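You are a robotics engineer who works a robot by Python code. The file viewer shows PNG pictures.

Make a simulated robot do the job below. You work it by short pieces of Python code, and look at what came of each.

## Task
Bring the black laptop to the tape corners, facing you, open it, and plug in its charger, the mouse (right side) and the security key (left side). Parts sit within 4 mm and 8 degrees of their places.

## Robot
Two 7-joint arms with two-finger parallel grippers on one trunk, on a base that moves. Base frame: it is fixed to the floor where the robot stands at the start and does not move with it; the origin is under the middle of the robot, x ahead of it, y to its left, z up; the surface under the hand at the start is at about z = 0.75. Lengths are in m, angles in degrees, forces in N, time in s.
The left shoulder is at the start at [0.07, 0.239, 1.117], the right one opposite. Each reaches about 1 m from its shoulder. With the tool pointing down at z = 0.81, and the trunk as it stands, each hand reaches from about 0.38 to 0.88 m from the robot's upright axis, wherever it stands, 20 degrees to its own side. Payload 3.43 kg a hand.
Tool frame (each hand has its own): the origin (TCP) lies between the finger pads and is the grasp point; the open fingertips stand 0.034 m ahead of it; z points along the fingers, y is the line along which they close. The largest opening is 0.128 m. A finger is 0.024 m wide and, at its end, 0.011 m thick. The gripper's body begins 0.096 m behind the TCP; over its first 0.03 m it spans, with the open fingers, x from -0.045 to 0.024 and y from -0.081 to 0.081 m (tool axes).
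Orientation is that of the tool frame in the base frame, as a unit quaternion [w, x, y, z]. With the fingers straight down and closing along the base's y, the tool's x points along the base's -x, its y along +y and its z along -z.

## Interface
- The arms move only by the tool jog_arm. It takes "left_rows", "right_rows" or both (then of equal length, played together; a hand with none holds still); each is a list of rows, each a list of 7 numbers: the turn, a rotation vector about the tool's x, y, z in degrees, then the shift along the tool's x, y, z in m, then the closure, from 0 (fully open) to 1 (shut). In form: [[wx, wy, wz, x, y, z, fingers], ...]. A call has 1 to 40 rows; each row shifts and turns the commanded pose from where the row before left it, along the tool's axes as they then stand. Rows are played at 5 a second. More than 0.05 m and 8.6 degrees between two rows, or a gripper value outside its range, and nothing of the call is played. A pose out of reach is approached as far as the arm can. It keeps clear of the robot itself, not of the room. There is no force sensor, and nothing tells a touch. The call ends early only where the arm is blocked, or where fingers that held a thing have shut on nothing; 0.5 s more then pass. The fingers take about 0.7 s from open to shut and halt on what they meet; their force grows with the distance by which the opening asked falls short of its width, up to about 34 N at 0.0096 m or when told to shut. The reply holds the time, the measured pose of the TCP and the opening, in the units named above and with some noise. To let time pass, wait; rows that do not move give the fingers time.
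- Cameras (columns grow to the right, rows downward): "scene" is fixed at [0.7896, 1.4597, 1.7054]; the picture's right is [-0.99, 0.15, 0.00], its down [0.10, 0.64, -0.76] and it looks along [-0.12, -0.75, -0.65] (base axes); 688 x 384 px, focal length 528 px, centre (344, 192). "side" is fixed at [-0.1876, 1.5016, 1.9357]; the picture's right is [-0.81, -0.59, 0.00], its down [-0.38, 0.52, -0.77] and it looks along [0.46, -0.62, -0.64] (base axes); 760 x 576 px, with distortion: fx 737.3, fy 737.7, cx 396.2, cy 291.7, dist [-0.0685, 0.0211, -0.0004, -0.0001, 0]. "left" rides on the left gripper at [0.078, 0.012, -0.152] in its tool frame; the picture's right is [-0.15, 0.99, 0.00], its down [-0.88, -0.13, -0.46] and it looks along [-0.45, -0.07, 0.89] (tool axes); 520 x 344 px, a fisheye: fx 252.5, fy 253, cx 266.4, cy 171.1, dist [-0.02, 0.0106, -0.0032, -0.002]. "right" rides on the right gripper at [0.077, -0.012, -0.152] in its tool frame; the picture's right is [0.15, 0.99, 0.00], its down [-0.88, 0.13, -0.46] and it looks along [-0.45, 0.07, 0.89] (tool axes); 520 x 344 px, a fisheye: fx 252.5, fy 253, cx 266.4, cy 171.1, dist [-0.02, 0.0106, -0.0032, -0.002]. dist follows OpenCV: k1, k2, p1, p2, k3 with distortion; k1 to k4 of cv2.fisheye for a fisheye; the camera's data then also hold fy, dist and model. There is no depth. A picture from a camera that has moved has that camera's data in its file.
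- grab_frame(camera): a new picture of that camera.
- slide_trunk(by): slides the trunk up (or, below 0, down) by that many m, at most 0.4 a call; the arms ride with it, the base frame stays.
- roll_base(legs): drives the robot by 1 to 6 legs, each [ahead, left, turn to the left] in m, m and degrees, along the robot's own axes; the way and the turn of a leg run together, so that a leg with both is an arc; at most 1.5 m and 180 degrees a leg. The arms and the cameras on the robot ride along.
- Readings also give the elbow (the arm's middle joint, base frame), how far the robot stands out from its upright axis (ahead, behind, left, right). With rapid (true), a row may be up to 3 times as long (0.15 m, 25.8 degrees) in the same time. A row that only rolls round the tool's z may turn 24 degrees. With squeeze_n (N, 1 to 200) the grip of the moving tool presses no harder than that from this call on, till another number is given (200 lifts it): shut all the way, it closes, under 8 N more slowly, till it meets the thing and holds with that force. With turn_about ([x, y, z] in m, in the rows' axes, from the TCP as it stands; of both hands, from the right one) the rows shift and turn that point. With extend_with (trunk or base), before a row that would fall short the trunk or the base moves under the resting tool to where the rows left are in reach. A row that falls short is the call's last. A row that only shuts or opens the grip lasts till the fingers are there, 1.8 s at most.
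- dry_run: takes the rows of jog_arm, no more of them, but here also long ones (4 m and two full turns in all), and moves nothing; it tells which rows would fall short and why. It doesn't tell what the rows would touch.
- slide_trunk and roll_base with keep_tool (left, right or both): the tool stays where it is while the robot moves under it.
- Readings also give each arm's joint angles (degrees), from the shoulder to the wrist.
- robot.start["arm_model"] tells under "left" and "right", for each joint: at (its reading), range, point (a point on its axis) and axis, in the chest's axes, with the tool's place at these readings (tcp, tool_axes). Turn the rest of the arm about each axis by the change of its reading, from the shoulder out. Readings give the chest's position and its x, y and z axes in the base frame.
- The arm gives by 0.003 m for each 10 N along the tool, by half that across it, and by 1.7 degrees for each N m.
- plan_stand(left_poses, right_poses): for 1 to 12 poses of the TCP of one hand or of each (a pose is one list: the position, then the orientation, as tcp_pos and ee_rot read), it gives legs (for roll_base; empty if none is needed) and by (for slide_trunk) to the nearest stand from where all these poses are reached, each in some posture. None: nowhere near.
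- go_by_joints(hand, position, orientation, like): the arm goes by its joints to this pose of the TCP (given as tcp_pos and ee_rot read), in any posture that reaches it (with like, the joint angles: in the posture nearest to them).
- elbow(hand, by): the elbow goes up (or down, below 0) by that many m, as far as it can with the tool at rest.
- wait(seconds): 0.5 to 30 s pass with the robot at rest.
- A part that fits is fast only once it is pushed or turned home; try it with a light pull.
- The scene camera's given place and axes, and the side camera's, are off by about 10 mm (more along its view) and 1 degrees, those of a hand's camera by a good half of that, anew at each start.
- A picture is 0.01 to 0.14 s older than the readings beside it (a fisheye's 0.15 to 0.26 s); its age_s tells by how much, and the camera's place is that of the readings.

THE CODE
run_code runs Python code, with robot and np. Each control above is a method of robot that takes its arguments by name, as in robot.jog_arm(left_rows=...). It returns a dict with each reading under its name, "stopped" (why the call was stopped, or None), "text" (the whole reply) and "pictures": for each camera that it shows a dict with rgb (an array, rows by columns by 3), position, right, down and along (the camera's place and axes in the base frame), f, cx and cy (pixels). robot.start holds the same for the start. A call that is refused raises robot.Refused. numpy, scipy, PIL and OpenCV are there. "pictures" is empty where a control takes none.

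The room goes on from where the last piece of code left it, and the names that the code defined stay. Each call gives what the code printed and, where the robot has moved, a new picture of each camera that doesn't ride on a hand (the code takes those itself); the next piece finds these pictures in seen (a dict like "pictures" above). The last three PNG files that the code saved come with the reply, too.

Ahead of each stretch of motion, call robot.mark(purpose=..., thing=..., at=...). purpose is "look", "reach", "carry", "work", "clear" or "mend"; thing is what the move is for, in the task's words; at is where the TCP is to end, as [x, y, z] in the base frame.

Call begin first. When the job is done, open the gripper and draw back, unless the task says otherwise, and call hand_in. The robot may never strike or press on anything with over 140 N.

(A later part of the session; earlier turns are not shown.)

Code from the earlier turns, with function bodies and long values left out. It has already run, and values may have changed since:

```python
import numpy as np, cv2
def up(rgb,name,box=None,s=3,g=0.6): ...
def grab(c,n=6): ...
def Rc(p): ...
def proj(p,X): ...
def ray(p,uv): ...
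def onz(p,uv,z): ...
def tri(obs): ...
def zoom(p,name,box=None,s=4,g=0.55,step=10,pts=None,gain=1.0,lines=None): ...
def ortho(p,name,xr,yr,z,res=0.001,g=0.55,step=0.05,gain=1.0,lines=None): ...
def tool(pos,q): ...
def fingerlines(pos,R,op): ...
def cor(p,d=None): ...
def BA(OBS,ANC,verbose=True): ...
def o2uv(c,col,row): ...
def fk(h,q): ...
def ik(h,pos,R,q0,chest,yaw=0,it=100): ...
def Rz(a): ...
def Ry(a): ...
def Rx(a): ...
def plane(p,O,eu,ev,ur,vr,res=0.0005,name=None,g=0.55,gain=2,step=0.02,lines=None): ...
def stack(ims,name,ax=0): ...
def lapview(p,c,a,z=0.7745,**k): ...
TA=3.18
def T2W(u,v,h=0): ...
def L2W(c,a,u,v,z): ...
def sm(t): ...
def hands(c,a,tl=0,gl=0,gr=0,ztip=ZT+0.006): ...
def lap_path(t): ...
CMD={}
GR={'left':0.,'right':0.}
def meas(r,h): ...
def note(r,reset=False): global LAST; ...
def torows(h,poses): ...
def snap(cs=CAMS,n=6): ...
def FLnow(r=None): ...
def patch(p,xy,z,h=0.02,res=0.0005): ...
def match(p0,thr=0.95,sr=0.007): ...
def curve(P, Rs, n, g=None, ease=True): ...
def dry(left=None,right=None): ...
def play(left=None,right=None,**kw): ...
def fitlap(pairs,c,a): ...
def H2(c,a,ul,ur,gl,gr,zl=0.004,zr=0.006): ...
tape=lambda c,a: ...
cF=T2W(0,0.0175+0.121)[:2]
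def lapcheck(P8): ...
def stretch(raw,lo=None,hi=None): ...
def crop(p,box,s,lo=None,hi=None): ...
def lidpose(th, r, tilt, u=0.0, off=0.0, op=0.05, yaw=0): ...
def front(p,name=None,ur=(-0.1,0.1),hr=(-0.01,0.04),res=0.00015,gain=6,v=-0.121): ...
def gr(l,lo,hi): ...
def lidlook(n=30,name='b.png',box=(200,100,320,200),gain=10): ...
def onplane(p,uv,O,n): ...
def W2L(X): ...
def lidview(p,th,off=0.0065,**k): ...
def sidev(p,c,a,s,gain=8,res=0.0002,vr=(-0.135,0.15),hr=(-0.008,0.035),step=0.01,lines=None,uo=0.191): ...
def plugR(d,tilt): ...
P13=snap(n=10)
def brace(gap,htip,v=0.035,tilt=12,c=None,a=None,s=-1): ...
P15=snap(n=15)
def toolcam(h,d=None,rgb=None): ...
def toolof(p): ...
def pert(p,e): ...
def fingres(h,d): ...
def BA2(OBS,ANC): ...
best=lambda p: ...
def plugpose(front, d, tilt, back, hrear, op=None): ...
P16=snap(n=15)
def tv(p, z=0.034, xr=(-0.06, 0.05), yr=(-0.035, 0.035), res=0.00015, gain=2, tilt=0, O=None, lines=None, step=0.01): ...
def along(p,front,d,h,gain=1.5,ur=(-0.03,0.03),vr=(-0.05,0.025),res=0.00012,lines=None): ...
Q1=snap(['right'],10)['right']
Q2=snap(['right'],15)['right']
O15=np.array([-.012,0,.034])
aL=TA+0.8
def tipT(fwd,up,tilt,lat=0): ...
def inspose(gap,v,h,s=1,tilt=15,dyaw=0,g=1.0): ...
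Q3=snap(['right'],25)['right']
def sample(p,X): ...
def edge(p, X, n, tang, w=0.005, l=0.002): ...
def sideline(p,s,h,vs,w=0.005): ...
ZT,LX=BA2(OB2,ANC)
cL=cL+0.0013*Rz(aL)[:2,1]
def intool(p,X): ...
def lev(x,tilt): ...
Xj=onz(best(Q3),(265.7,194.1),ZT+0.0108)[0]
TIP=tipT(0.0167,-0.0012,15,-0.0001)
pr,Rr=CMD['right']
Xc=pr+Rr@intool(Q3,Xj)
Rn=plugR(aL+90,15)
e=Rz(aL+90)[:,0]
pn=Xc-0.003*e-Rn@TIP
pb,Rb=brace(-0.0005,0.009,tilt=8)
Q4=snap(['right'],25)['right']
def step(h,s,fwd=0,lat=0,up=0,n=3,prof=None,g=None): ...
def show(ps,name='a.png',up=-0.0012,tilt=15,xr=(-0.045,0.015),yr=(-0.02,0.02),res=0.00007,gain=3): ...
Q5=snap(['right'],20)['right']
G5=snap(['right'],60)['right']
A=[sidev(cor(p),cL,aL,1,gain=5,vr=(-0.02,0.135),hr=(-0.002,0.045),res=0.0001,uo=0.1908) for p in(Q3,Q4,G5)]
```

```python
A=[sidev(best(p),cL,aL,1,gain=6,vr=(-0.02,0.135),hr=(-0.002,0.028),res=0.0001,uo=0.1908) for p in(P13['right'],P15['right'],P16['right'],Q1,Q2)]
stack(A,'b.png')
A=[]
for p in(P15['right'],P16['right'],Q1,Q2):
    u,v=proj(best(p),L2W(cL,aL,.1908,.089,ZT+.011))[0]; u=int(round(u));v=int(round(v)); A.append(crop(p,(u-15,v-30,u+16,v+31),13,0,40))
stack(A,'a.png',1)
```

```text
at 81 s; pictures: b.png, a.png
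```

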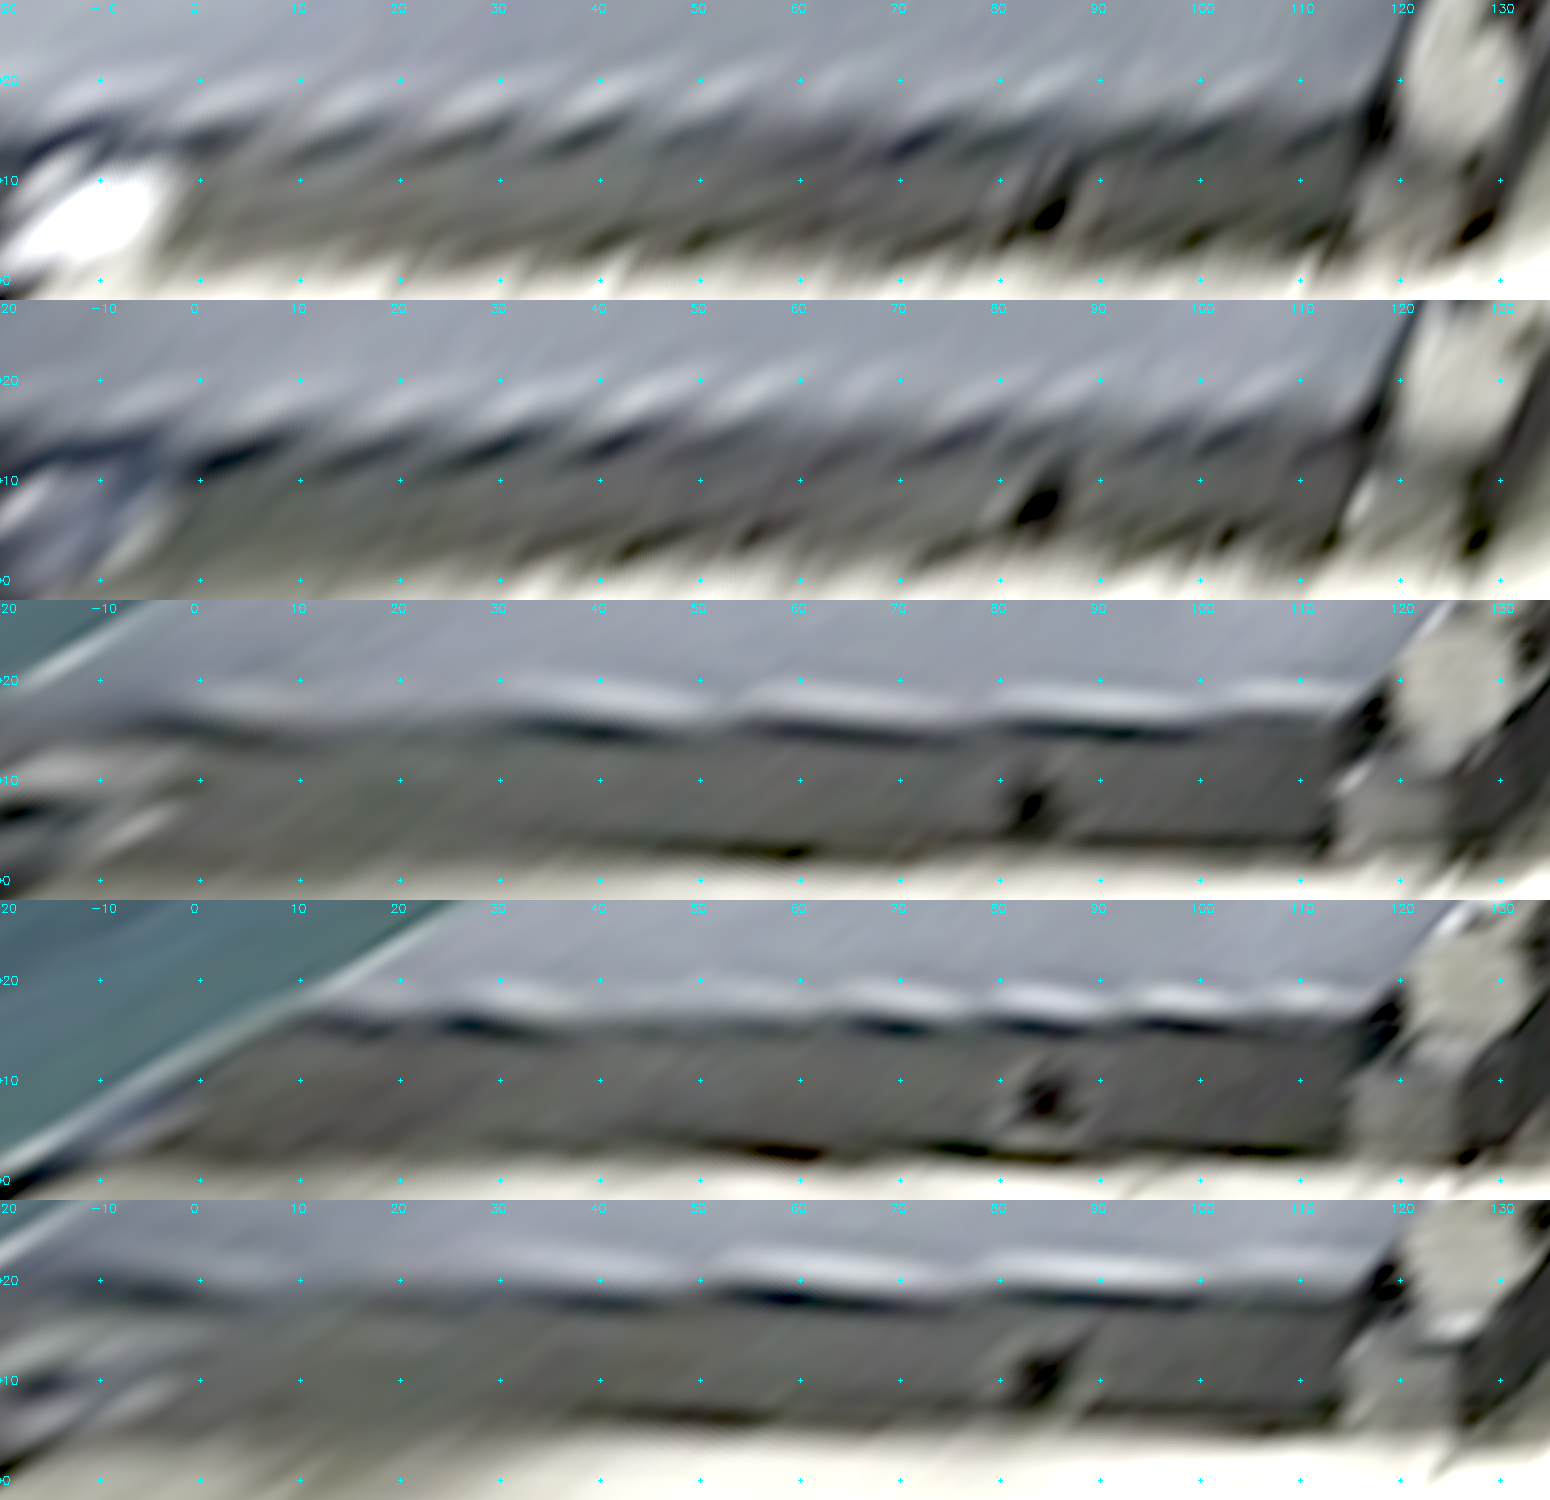

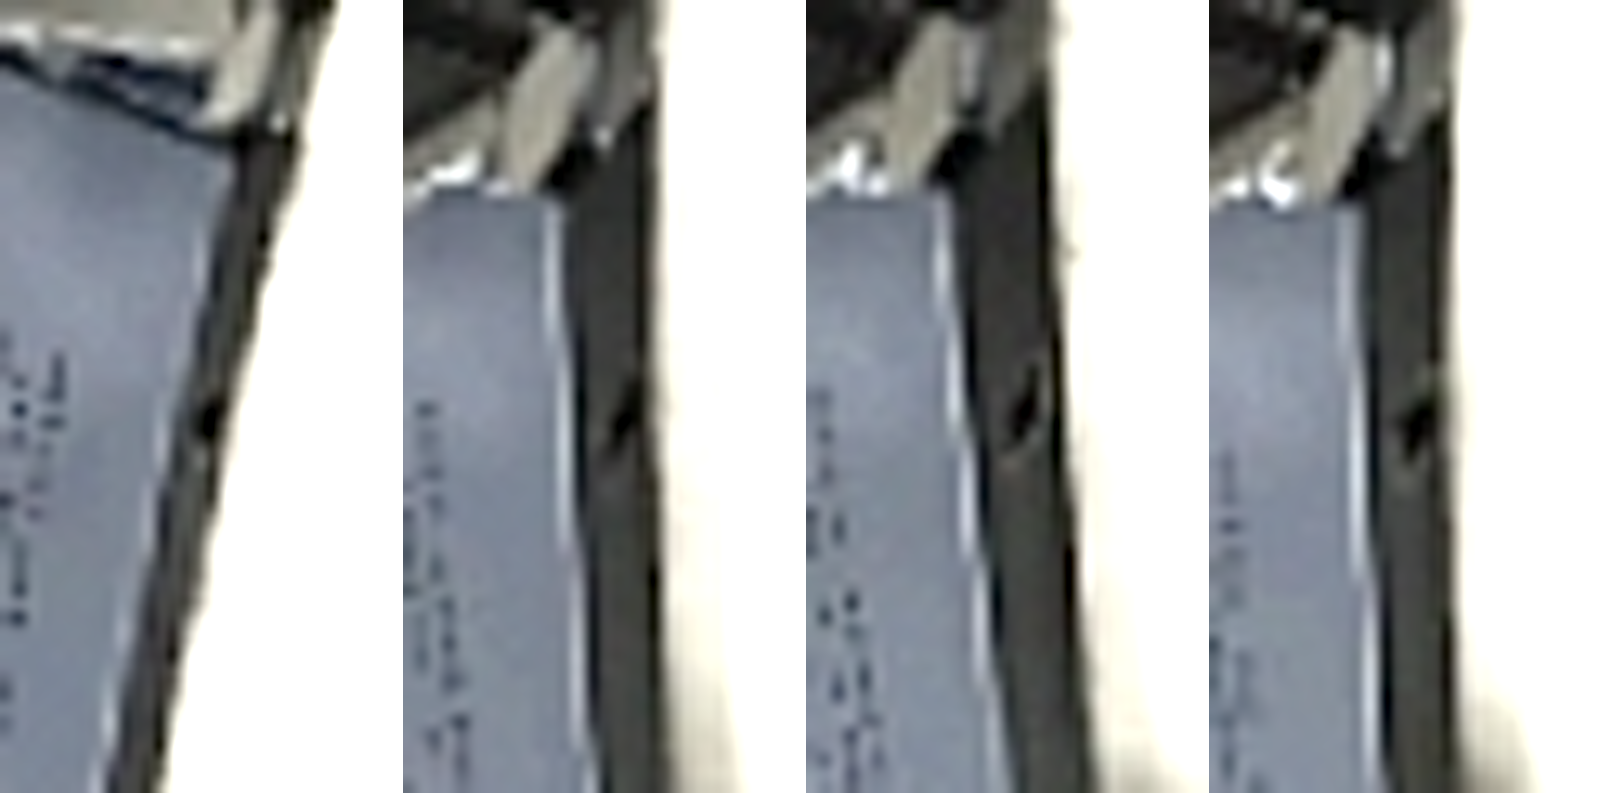

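```python
def band(p,lat=-0.007,up=-0.0012,tilt=15,lo=0.0,hi=0.04):
    q=toolcam(p['name'],rgb=p['rgb']); f=np.arange(lo,hi,0.0002)
    X=np.array([[tipT(a,up,tilt,lat+b) for b in np.linspace(-.0015,.0015,7)] for a in f]); pr=sample(q,X).mean(1)
    top=np.median(pr[-15:]); i=np.where(pr<top/2)[0].max(); return round(1000*(f[i]+0.0002*(top/2-pr[i])/(pr[i+1]-pr[i])),2)
print(band(Q4,hi=.032),band(Q5,hi=.032))
r=play(None,step('right',1,-1.0,-0.8,-1.0,n=2))
Q6=snap(['right'],15)['right']; print(band(Q6,hi=.03),toolof(Q6)[0]-[0,0,ZT]); show([Q5,Q6])
```

```text
25.86 22.64
left [0.6045 0.8624 0.7889] err mm [-0.7 -0.7 -1. ] deg [-0.12  0.08  0.39] open 0.1281 [ 103.   48. -124.  124.   85.  -57.  -16.]
right [0.688  0.4351 0.7896] err mm [-0.2 -3.7  0.7] deg [-0.2   0.12  0.04] open 0.0131 [ 79.  51. -91. 113.  87. -71. -30.]
t 81.4 stopped None base [0.1309, 0.6127, 3.6] chest [0.1361, 0.6118, 1.1216]
22.66 [0.6884 0.4329 0.0411]
at 81 s; pictures: scene, side, a.png
```

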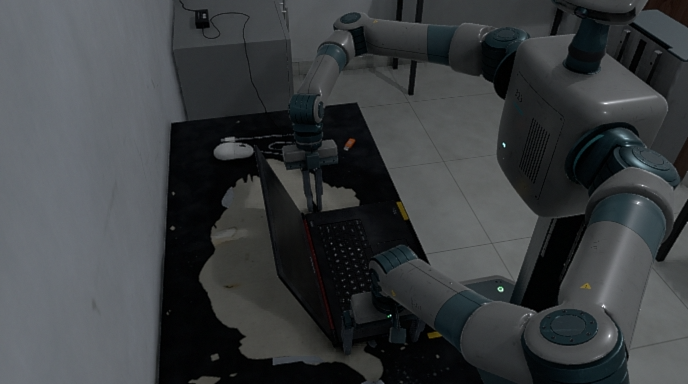

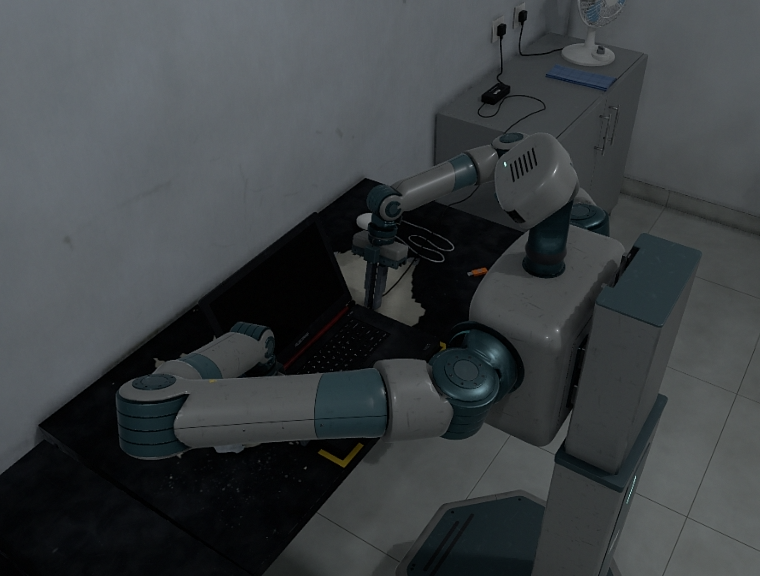

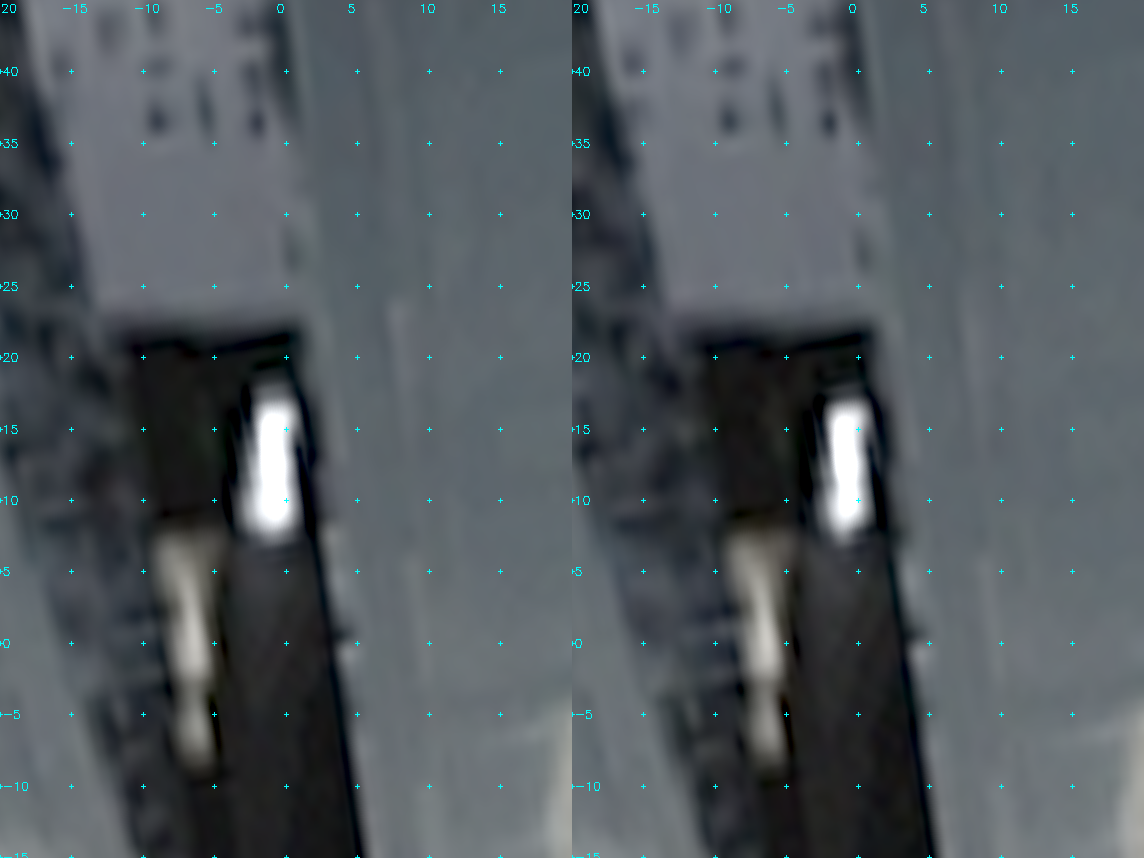

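```python
r=play(step('left',-1,1.5,n=4),step('right',1,4.0,0.4,0.5,n=4))
Q7=snap(['right'],15)['right']; print(band(Q7,hi=.03),toolof(Q7)[0]-[0,0,ZT]); show([Q6,Q7])
```

```text
left [0.6041 0.8625 0.7908] err mm [-1.2  0.9  0.9] deg [0.21 0.12 0.71] open 0.1281 [ 103.   48. -124.  124.   85.  -57.  -15.]
right [0.6879 0.4354 0.7898] err mm [-0.5 -7.4  0.4] deg [-0.85  0.11 -0.04] open 0.0131 [ 79.  51. -91. 113.  86. -71. -29.]
t 82.4 stopped None base [0.1309, 0.6127, 3.6] chest [0.136, 0.6114, 1.1216]
22.81 [0.6868 0.4346 0.0408]
at 82 s; pictures: scene, side, a.png
```

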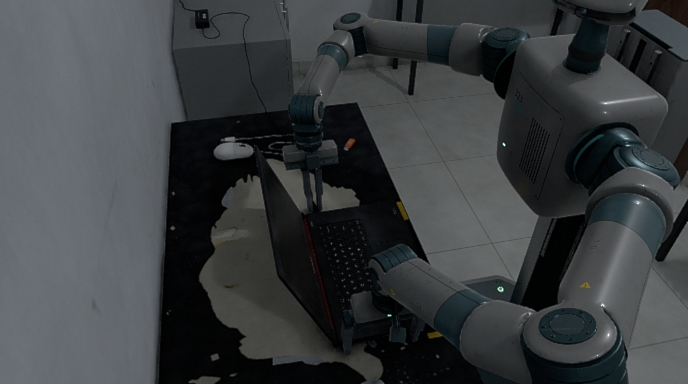

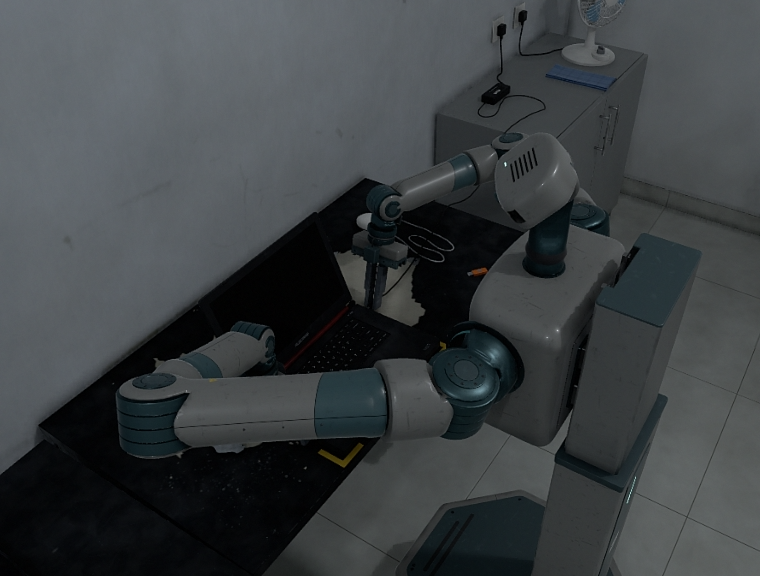

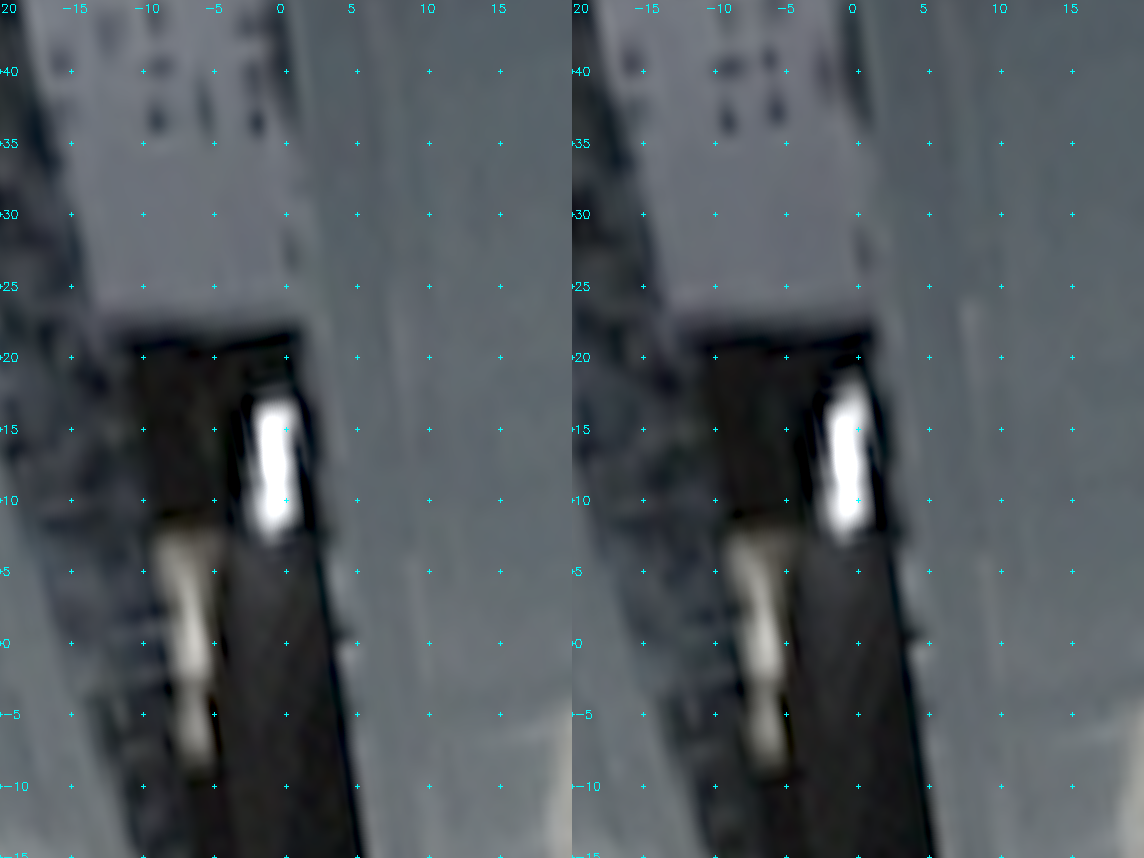

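```python
p,R=CMD['right']; e=Rz(aL+90)[:,0]; d=(1.0*Rz(aL+90)[:,1]+[0,0,-1.9])/1000
r=play(None,[(p-0.004*e,R),(p-0.007*e+0.3*d,R),(p-0.007*e+d,R),(p-0.006*e+d,R),(p-0.004*e+d,R),(p-0.0025*e+d,R)])
Q8=snap(['right'],15)['right']; print(band(Q8,hi=.03),toolof(Q8)[0]-[0,0,ZT]); show([Q7,Q8])
```

```text
left [0.6045 0.8624 0.7909] err mm [-0.8  0.8  1. ] deg [0.21 0.13 0.87] open 0.1281 [ 103.   48. -124.  124.   85.  -57.  -15.]
right [0.687  0.4349 0.7885] err mm [-0.5 -5.3  1. ] deg [-0.36 -0.2  -0.08] open 0.0131 [ 78.  51. -91. 113.  86. -71. -30.]
t 83.9 stopped None base [0.1309, 0.6127, 3.6] chest [0.1362, 0.612, 1.1216]
24.73 [0.6879 0.4346 0.0391]
at 84 s; pictures: scene, side, a.png
```

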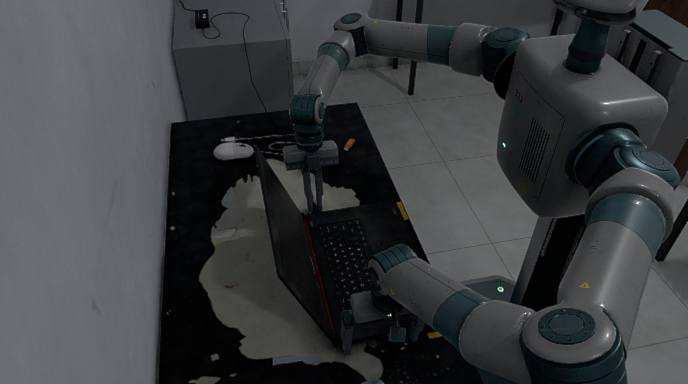

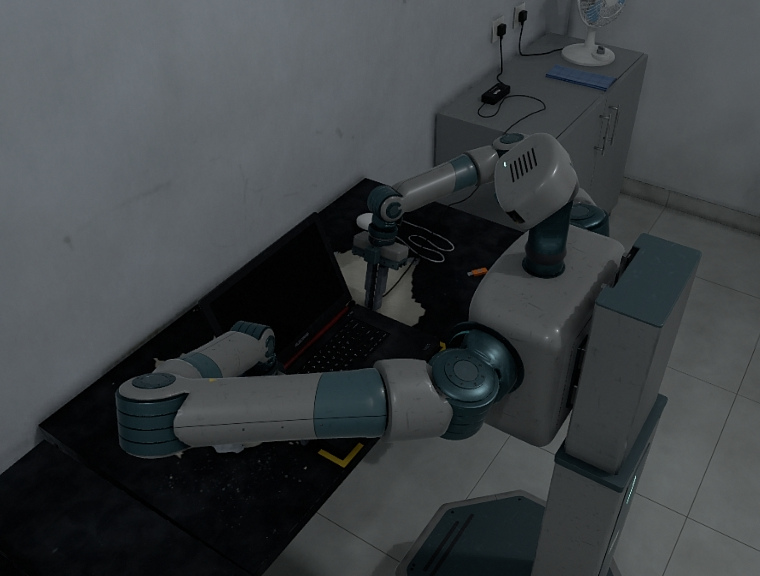

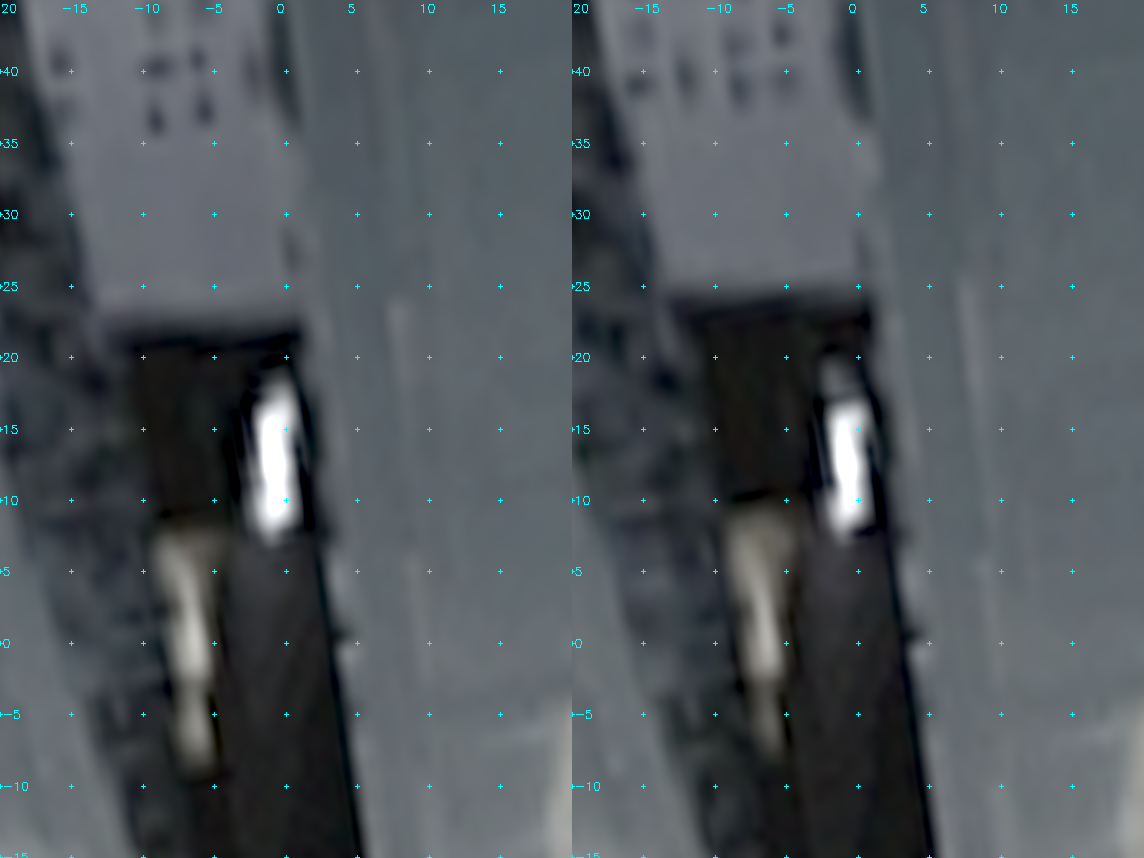

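```python
G8=snap(['right'],50)['right']
def px(p,box):
    a=p['rgb'][box[1]:box[3],box[0]:box[2]].mean(2); print('    ',' '.join('%5d'%u for u in range(box[0],box[2])))
    for i,row in enumerate(a): print('%4d'%(box[1]+i),' '.join('%5.1f'%x for x in row))
px(Q3,(261,186,274,202)); px(Q3,(262,164,274,179)); px(Q4,(262,164,274,185)); px(G5,(262,164,274,183)); px(Q7,(262,170,274,183)); px(G8,(262,164,274,184))
```

```text
.0   2.1
 192  15.1   5.9   0.6   0.5   1.5   0.4   0.7   0.1   0.6   1.8   2.1   2.1   2.0
 193  14.9   5.8   1.2   3.3  17.5  13.7   7.0   0.5   0.6   1.8   2.0   2.1   2.2
 194  14.9   5.2   1.2   7.8  33.9  25.6  12.6   1.0   0.4   1.7   2.3   2.0   2.0
 195  14.9   5.0   1.3   9.4  37.2  25.5  11.0   0.3   0.5   1.8   2.0   2.1   2.1
 196  14.9   5.1   0.6   2.2   9.5   6.4   3.5   1.8   1.9   2.2   2.1   2.1   2.1
 197  14.8   5.5   0.9   1.0   1.5   1.5   2.0   2.0   2.1   2.1   2.1   2.2   2.1
 198  13.5   5.7   1.6   1.1   1.2   1.9   2.0   2.1   1.9   2.3   2.0   2.1   2.3
 199  13.7   7.6   3.8   2.9   2.4   1.8   1.5   1.6   1.9   1.8   1.0   1.7   1.9
 200  13.1  13.6  13.1  12.8  11.6  10.5   9.5   7.8   6.6   4.6   2.6   2.1   1.3
 201  13.1  14.5  15.6  18.0  16.9  16.5  16.7  16.7  16.8  14.9  14.1  14.0  12.9
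       262   263   264   265   266   267   268   269   270   271   272   273
 164  16.0  17.4  16.2   2.2   2.1   3.4   4.4   6.2   7.2   7.1   4.8   0.8
 165  15.1  19.8  23.8   8.4   2.8   2.7   3.4   5.5   5.6   5.5   3.9   1.7
 166  15.1  27.6  39.4  24.8   7.8   5.2  11.4  15.9   9.6   8.3   9.8  13.4
 167  14.6  24.3  40.6  53.1  22.3  25.5  51.4  65.4  35.7  30.1  40.7  49.8
 168  14.3  22.8  37.0  50.0  24.1  67.5 131.2 124.2  77.1  58.7  60.1  63.1
 169  14.5  20.5  32.5  43.4  27.2  88.0 163.4 132.7  86.7  68.1  67.4  68.0
 170  13.5  19.6  29.3  35.4  29.9  96.5 166.8 106.5  72.6  62.2  64.5  66.9
 171  15.8  27.9  40.6  28.0  32.5 123.7 208.5 103.4  71.5  62.7  64.6  67.1
 172  16.5  30.7  43.1  22.2  33.8 126.7 207.3  89.7  68.6  63.4  65.0  66.1
 173  14.6  29.8  43.9  25.1  57.0 130.9 180.2  76.0  65.9  64.4  65.2  66.1
 174  12.4  26.1  42.1  36.7  85.0 125.8 134.6  64.5  64.9  65.2  64.5  65.1
 175  12.1  19.1  34.4  51.7  72.5  81.8  78.6  61.3  64.2  64.4  63.2  63.8
 176  13.5  25.3  46.2  64.1  67.0  66.3  64.3  60.6  62.4  63.4  62.3  62.8
 177  13.9  31.7  56.3  66.9  63.8  61.0  60.1  60.1  61.4  61.2  61.9  61.7
 178  13.7  34.9  60.7  63.3  61.4  60.4  59.7  59.4  59.5  59.7  60.4  60.8
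       262   263   264   265   266   267   268   269   270   271   272   273
 164  16.7  17.6  15.5   2.4   1.9   3.2   4.1   5.2   6.4   6.6   5.2   2.6
 165  16.8  19.0  17.7   2.0   1.5   2.1   3.6   4.5   5.7   6.4   5.1   2.2
 166  16.8  22.3  23.7   3.3   0.6   4.7  12.5  15.4   8.7   6.3   4.7   3.2
 167  15.5  20.0  20.9   1.7   1.0  25.1  54.8  62.0  29.1  11.0   5.9   8.4
 168  16.0  15.9  13.0   0.7   9.4  69.4 136.3 121.5  67.0  29.5   9.9  11.5
 169  16.0  13.9   9.5   0.4  13.9  90.4 170.5 131.2  70.1  30.0  11.9  15.0
 170  16.2  14.1   8.2   0.3  16.3  95.7 172.9 105.7  45.9  16.1   9.5  15.4
 171  18.6  12.2   1.9   0.0  21.0 118.9 207.1  98.1  31.7   3.8   0.7   2.0
 172  19.4  12.2   1.2   0.0  27.0 124.0 202.7  73.4  21.1   1.0   0.4   0.6
 173  18.3  11.6   0.5   4.0  55.8 133.9 174.2  46.3  10.2   0.2   0.7   0.7
 174  17.1  11.1   2.5  11.9  88.7 132.5 120.9  21.4   2.0   0.4   1.0   1.1
 175  16.5  11.9   5.3   8.0  67.6  70.5  37.1   2.2   0.3   0.5   0.9   1.1
 176  16.0  12.9   7.6   2.3  31.6  30.9  12.2   0.6   0.6   0.7   1.1   0.9
 177  15.6  13.7   8.5   1.9  11.3  10.0   2.5   0.6   1.0   0.7   0.8   1.1
 178  17.0  13.5   7.2   1.7   4.0   3.0   0.7   0.2   0.8   1.0   1.1   0.9
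 179  18.8  12.0   1.3   0.1   0.9   1.1   1.3   1.4   1.2   0.9   0.9   1.8
 180  15.7   9.8   0.6   0.1   0.8   1.1   1.3   1.2   1.3   1.2   1.0   1.8
 181  16.0   9.7   0.6   1.0   0.8   0.6   0.9   1.1   1.1   1.0   1.1   1.7
 182  17.5  11.9   3.2   3.7   3.9   3.8   3.5   3.5   2.4   1.9   2.0   1.8
 183  16.4  13.3  10.6  15.6  14.6  13.6  13.3  12.2  10.4   8.1   5.4   2.0
 184  13.8  13.4  13.9  19.0  18.6  18.9  18.7  17.8  17.0  16.4  15.7  14.9
       262   263   264   265   266   267   268   269   270   271   272   273
 164  17.8  19.8  18.8   2.4   2.4   3.2   5.2   5.5   6.6   6.7   5.6   2.9
 165  17.2  20.2  19.1   2.1   2.0   2.7   3.8   5.7   6.2   6.5   5.4   3.1
 166  16.9  20.9  21.3   2.3   1.3   4.9   9.8  12.0   8.5   7.0   5.0   4.1
 167  16.5  14.3   9.2   0.4   1.2  19.3  42.0  44.5  24.0   8.8   1.9   3.8
 168  16.6  13.8   8.4   0.3   6.0  53.4 106.2  91.3  55.6  23.6   1.9   1.7
 169  16.7  14.7   9.0   0.3   8.0  68.5 132.2 102.7  56.9  22.5   1.1   0.7
 170  16.6  14.2   8.7   0.6   8.6  72.0 137.1  87.7  37.2   9.5   0.3   0.9
 171  18.9  12.8   2.4   1.3  14.5  99.3 179.4  84.2  27.5   2.7   0.1   1.0
 172  19.1  12.6   1.9   2.7  16.7  98.1 168.8  57.8  16.1   0.7   0.5   1.7
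 173  18.8  11.5   2.2   5.2  39.5 103.5 139.5  35.1   6.8   0.4   0.4   2.6
 174  17.8  11.5   2.9   7.6  62.5  98.5  95.3  16.1   1.4   0.0   0.7   2.4
 175  16.8  12.8   6.0   1.3  22.3  33.8  31.2   2.2   0.3   0.2   0.9   1.9
 176  16.8  14.2   9.0   1.1   6.4   9.9   8.9   0.3   0.9   0.9   1.0   1.7
 177  17.0  14.3   7.9   1.3   0.5   0.5   0.6   0.8   1.0   1.1   1.0   0.9
 178  18.4  13.3   4.7   1.2   0.7   1.0   1.0   1.1   1.0   1.2   1.2   0.9
 179  19.1  14.2   5.4   1.1   0.6   0.6   0.6   0.7   0.6   0.7   1.0   0.1
 180  17.2  16.8  13.6  11.7  11.6  10.5   9.6   8.4   7.4   6.4   4.8   3.1
 181  17.1  17.6  18.1  17.9  16.8  17.1  15.9  15.5  15.1  14.6  13.4  11.4
 182  16.0  17.0  17.6  20.2  19.9  18.9  19.5  20.1  20.1  20.2  20.1  19.2
       262   263   264   265   266   267   268   269   270   271   272   273
 170  16.5  14.3   7.7   0.5   7.7  65.6 119.0  49.8  14.3   0.6   0.1   1.1
 171  18.2  12.2   3.1   3.1  14.4  95.1 165.0  50.1  12.4   0.4   0.2   1.4
 172  18.4  11.6   1.8   3.3  15.2  89.1 149.6  32.5   5.0   0.1   0.1   1.1
 173  17.0  11.1   1.6   4.6  34.7  90.5 120.4  20.2   2.2   0.1   0.0   1.5
 174  16.2   9.8   1.9   6.6  59.0  86.7  79.7  11.8   0.9   0.2   0.8   1.4
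 175  15.4  10.5   5.2   4.4  41.0  40.1  17.9   0.2   0.1   0.2   1.0   1.9
 176  15.6  13.8   8.7   1.8  14.2  12.7   3.0   0.2   1.0   0.9   1.1   1.7
 177  15.6  13.8   8.2   0.6   1.6   0.9   0.6   0.2   1.0   0.9   1.0   1.2
 178  17.3  12.4   3.8   0.7   0.2   0.3   0.8   1.0   1.2   1.3   1.4   1.0
 179  18.3  12.7   3.1   0.8   0.8   0.9   0.8   0.7   0.8   0.3   0.1   0.1
 180  16.6  15.2  10.1   9.3   9.1   7.8   7.4   6.7   4.9   4.0   3.3   1.8
 181  15.5  15.7  14.3  15.2  14.4  14.5  13.9  13.7  12.6  12.1  11.0   9.7
 182  15.8  16.0  15.4  18.2  17.9  18.0  18.3  18.9  19.4  18.4  18.7  18.0
       262   263   264   265   266   267   268   269   270   271   272   273
 164  17.9  20.1  18.1   2.4   3.1   3.2   4.2   5.5   6.6   6.8   5.4   3.0
 165  17.9  16.0  11.3   1.8   2.2   3.2   4.0   6.3   7.1   6.5   5.6   3.2
 166  17.3  12.3   4.8   1.1   1.5   2.7   5.7  11.4   8.0   6.3   5.4   3.7
 167  17.1  14.4   8.4   0.6   0.3   3.8  14.8  30.5  12.2   4.7   6.3   5.9
 168  17.2  14.5   8.4   0.6   3.4  37.3  73.5  63.0  21.8   4.6   4.3   5.1
 169  17.3  14.6   9.4   0.3   6.1  54.8 100.8  54.2  17.3   2.4   2.2   3.2
 170  17.6  14.6   8.5   0.9   7.7  63.1 109.7  23.8   3.9   0.5   0.1   0.7
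 171  20.2  13.3   3.2   3.8  14.2  90.5 152.6  28.3   3.1   0.3   1.3   0.9
 172  21.0  13.7   2.4   4.6  13.2  77.2 128.0  22.1   2.1   0.2   1.1   1.0
 173  20.2  12.5   2.2   5.2  30.9  76.1  99.2  16.0   1.6   1.0   1.2   1.2
 174  18.8  12.0   2.1   5.2  48.4  72.2  66.5  10.0   1.1   0.9   2.3   1.1
 175  18.3  13.2   5.3   0.6  15.1  19.2  14.3   0.2   0.5   0.9   2.2   1.1
 176  18.0  16.2  10.4   1.3   5.4  12.4  14.8   3.5   0.8   1.0   2.1   1.1
 177  18.2  15.8  10.3   1.6   2.6   7.2  11.0   3.1   1.8   1.1   1.3   0.9
 178  18.6  14.6   5.8   1.7   0.6   0.8   1.2   1.0   1.8   1.0   0.9   1.0
 179  20.0  13.7   2.3   0.7   1.2   1.0   0.9   2.2   1.9   1.0   1.0   1.1
 180  15.9  10.8   1.3   0.4   1.1   0.8   0.8   0.9   1.7   1.0   1.0   1.0
 181  16.0  11.9   5.8   6.0   5.2   4.2   2.9   2.6   1.4   0.7   0.7   0.8
 182  17.6  15.5  12.4  13.4  12.5  10.3   8.8   7.6   5.5   4.5   3.9   3.5
 183  17.1  14.4  12.1  18.2  18.6  18.9  18.7  17.9  18.0  16.9  15.3  14.7
at 84 s; pictures: none, as the robot has not moved
```

```python
def face(p,fwd,tilt=15,lr=(-0.02,0.055),hr=(-0.022,0.018),res=0.00008,gain=4,step=0.005,g=0.5):
    q=toolcam(p['name'],rgb=p['rgb']); t=np.radians(tilt)
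    return plane(q,tipT(fwd,0,tilt),[0,-1,0],[-np.sin(t),0,-np.cos(t)],lr,hr,res=res,gain=gain,step=step,g=g)[1]
stack([face(Q3,0.0477,hr=(-.02,.005),res=0.00006),face(G5,0.0157,hr=(-.012,.013),res=0.00006),face(G8,0.016,hr=(-.012,.013),res=0.00006)],'a.png')
```

```text
at 84 s; pictures: a.png
```

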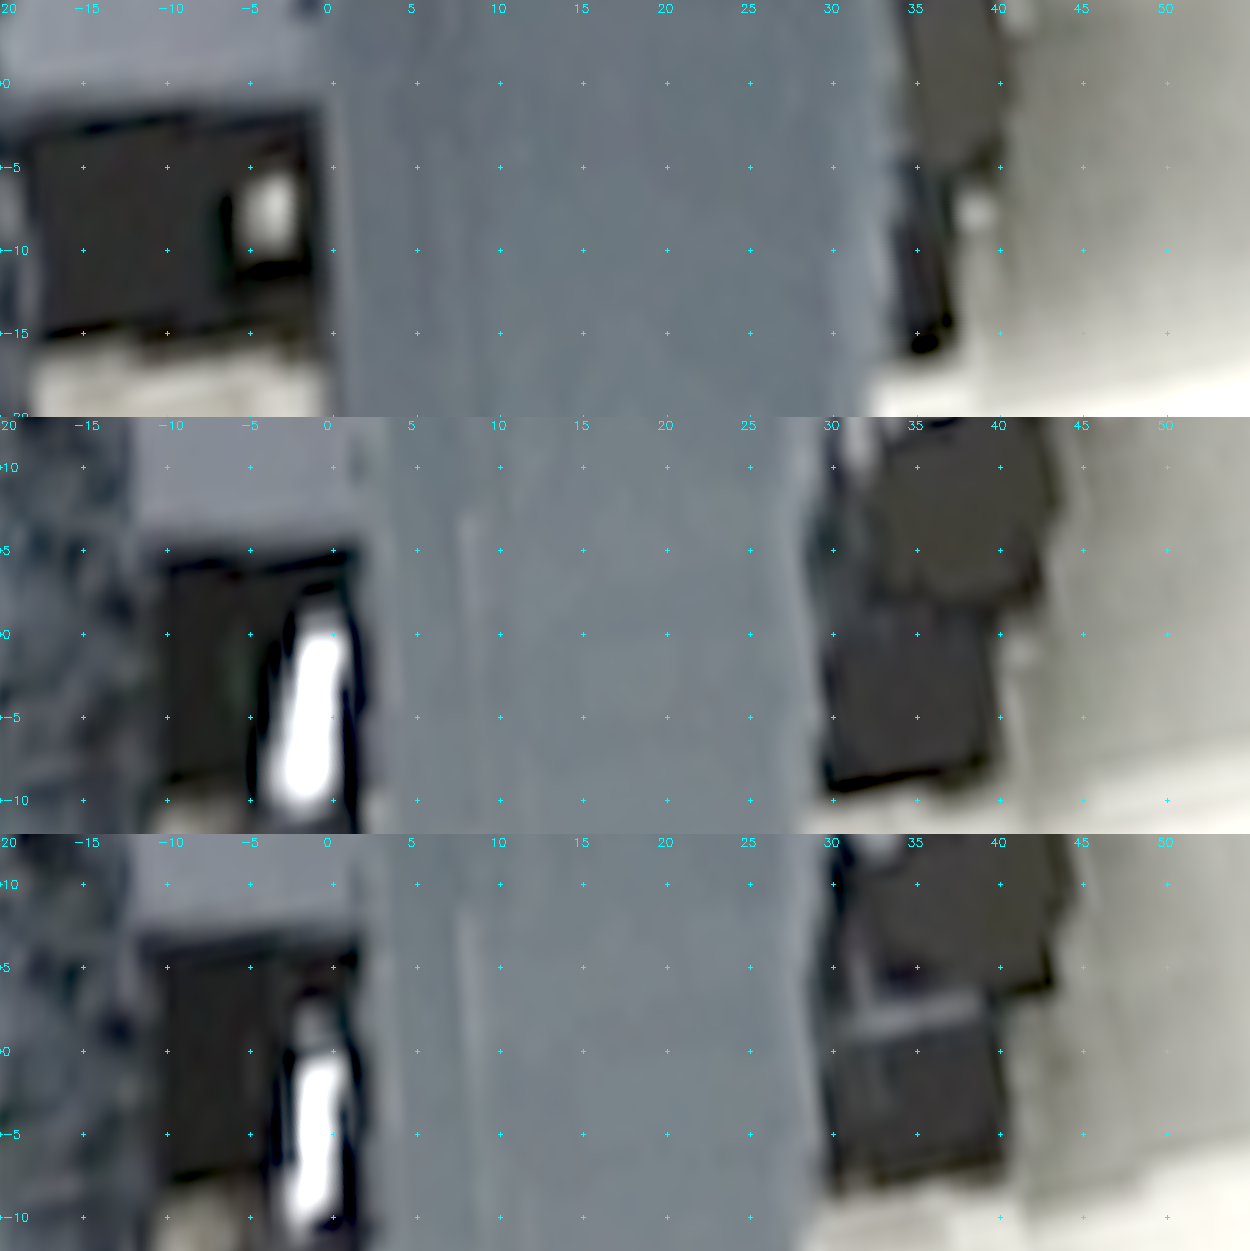

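```python
def retry(h,s,back,lat,up,fwd):
    p,R=CMD[h]; M=Rz(aL+90*s); e=M[:,0]/1000; d=(-lat*M[:,1]+[0,0,up])/1000
    return [(p-back*e,R),(p-back*e+d,R),(p-(back-0.7)*e+d,R),(p+(fwd-back)/2*e+d,R),(p+fwd*e+d,R)]
r=play(None,retry('right',1,4,-0.3,3.0,0.5))
Q9=snap(['right'],20)['right']; print(band(Q9,hi=.03),toolof(Q9)[0]-[0,0,ZT])
stack([face(p,0.016,hr=(-.012,.013),res=0.00006) for p in(G8,Q9)],'a.png')
```

```text
left [0.6044 0.8624 0.791 ] err mm [-0.9  0.8  1.1] deg [0.21 0.12 0.71] open 0.1281 [ 103.   48. -124.  124.   85.  -57.  -15.]
right [0.6888 0.4342 0.7895] err mm [ 1.6 -6.5 -1. ] deg [-0.45  0.02  0.11] open 0.0131 [ 79.  51. -91. 113.  86. -71. -30.]
t 85.1 stopped None base [0.1309, 0.6127, 3.6] chest [0.1361, 0.6121, 1.1216]
22.57 [0.6878 0.4342 0.041 ]
at 85 s; pictures: scene, side, a.png
```

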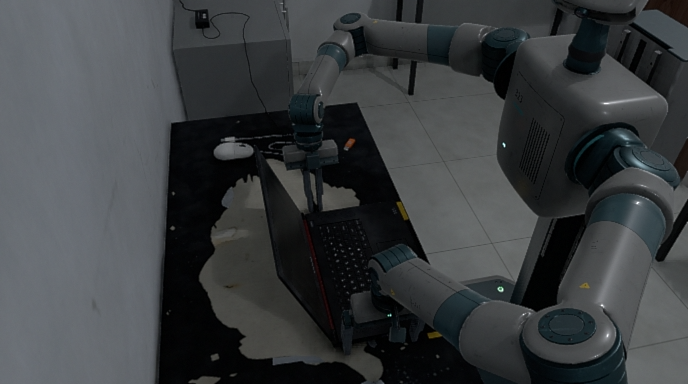

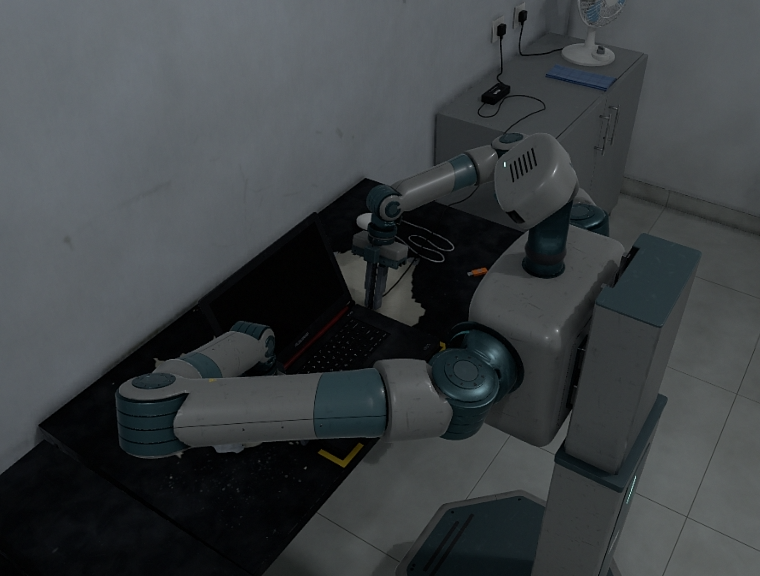

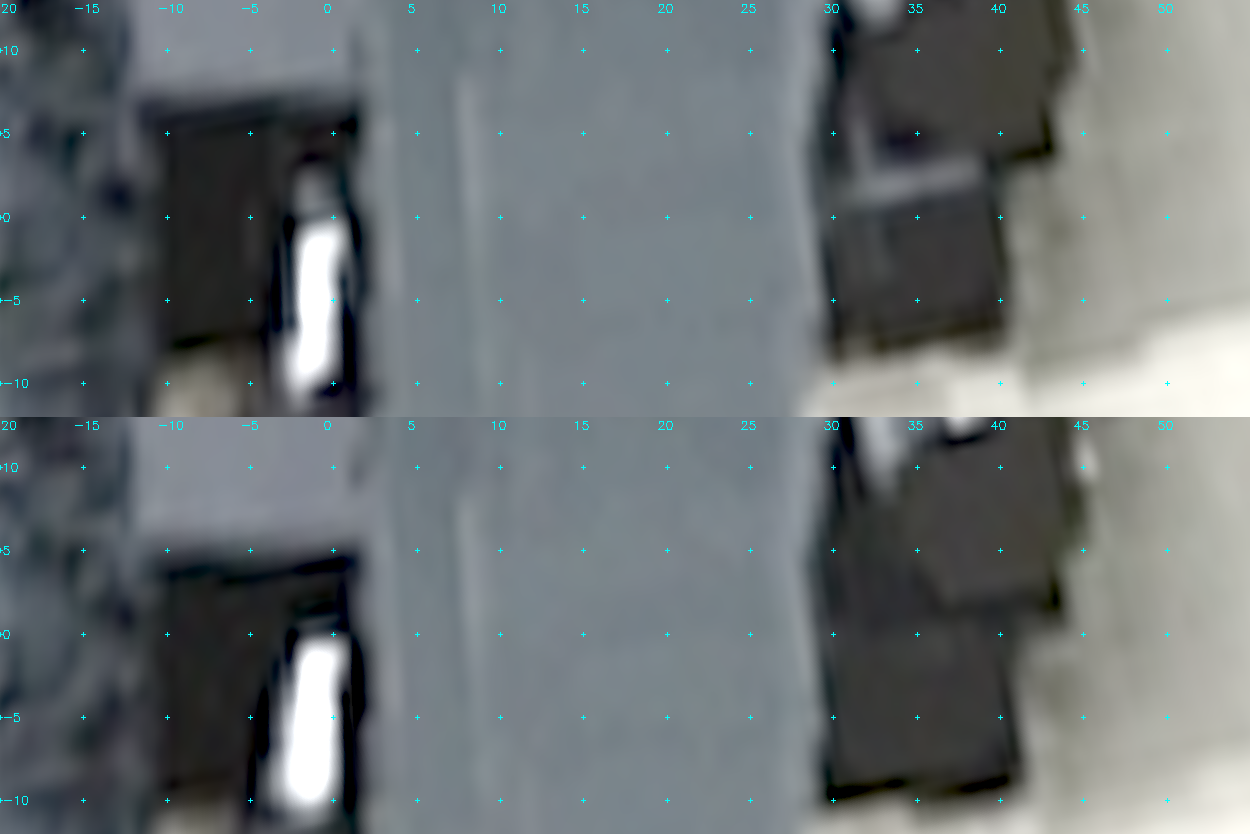

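```python
r=play(None,retry('right',1,5,0.7,1.2,0))
Q10=snap(['right'],20)['right']; print(band(Q10,hi=.03),toolof(Q10)[0]-[0,0,ZT])
stack([face(p,0.016,hr=(-.014,.011),res=0.00006) for p in(Q9,Q10)],'a.png')
```

```text
left [0.6043 0.8623 0.791 ] err mm [-1.   0.7  1.1] deg [0.37 0.13 0.87] open 0.1281 [ 103.   48. -124.  124.   85.  -58.  -15.]
right [0.6886 0.4342 0.7899] err mm [ 0.7 -6.6 -1.8] deg [-0.62  0.17  0.13] open 0.013 [ 78.  51. -91. 113.  87. -71. -30.]
t 86.5 stopped None base [0.1309, 0.6126, 3.6] chest [0.1358, 0.6118, 1.1216]
21.78 [0.6873 0.4353 0.0405]
at 86 s; pictures: scene, side, a.png
```

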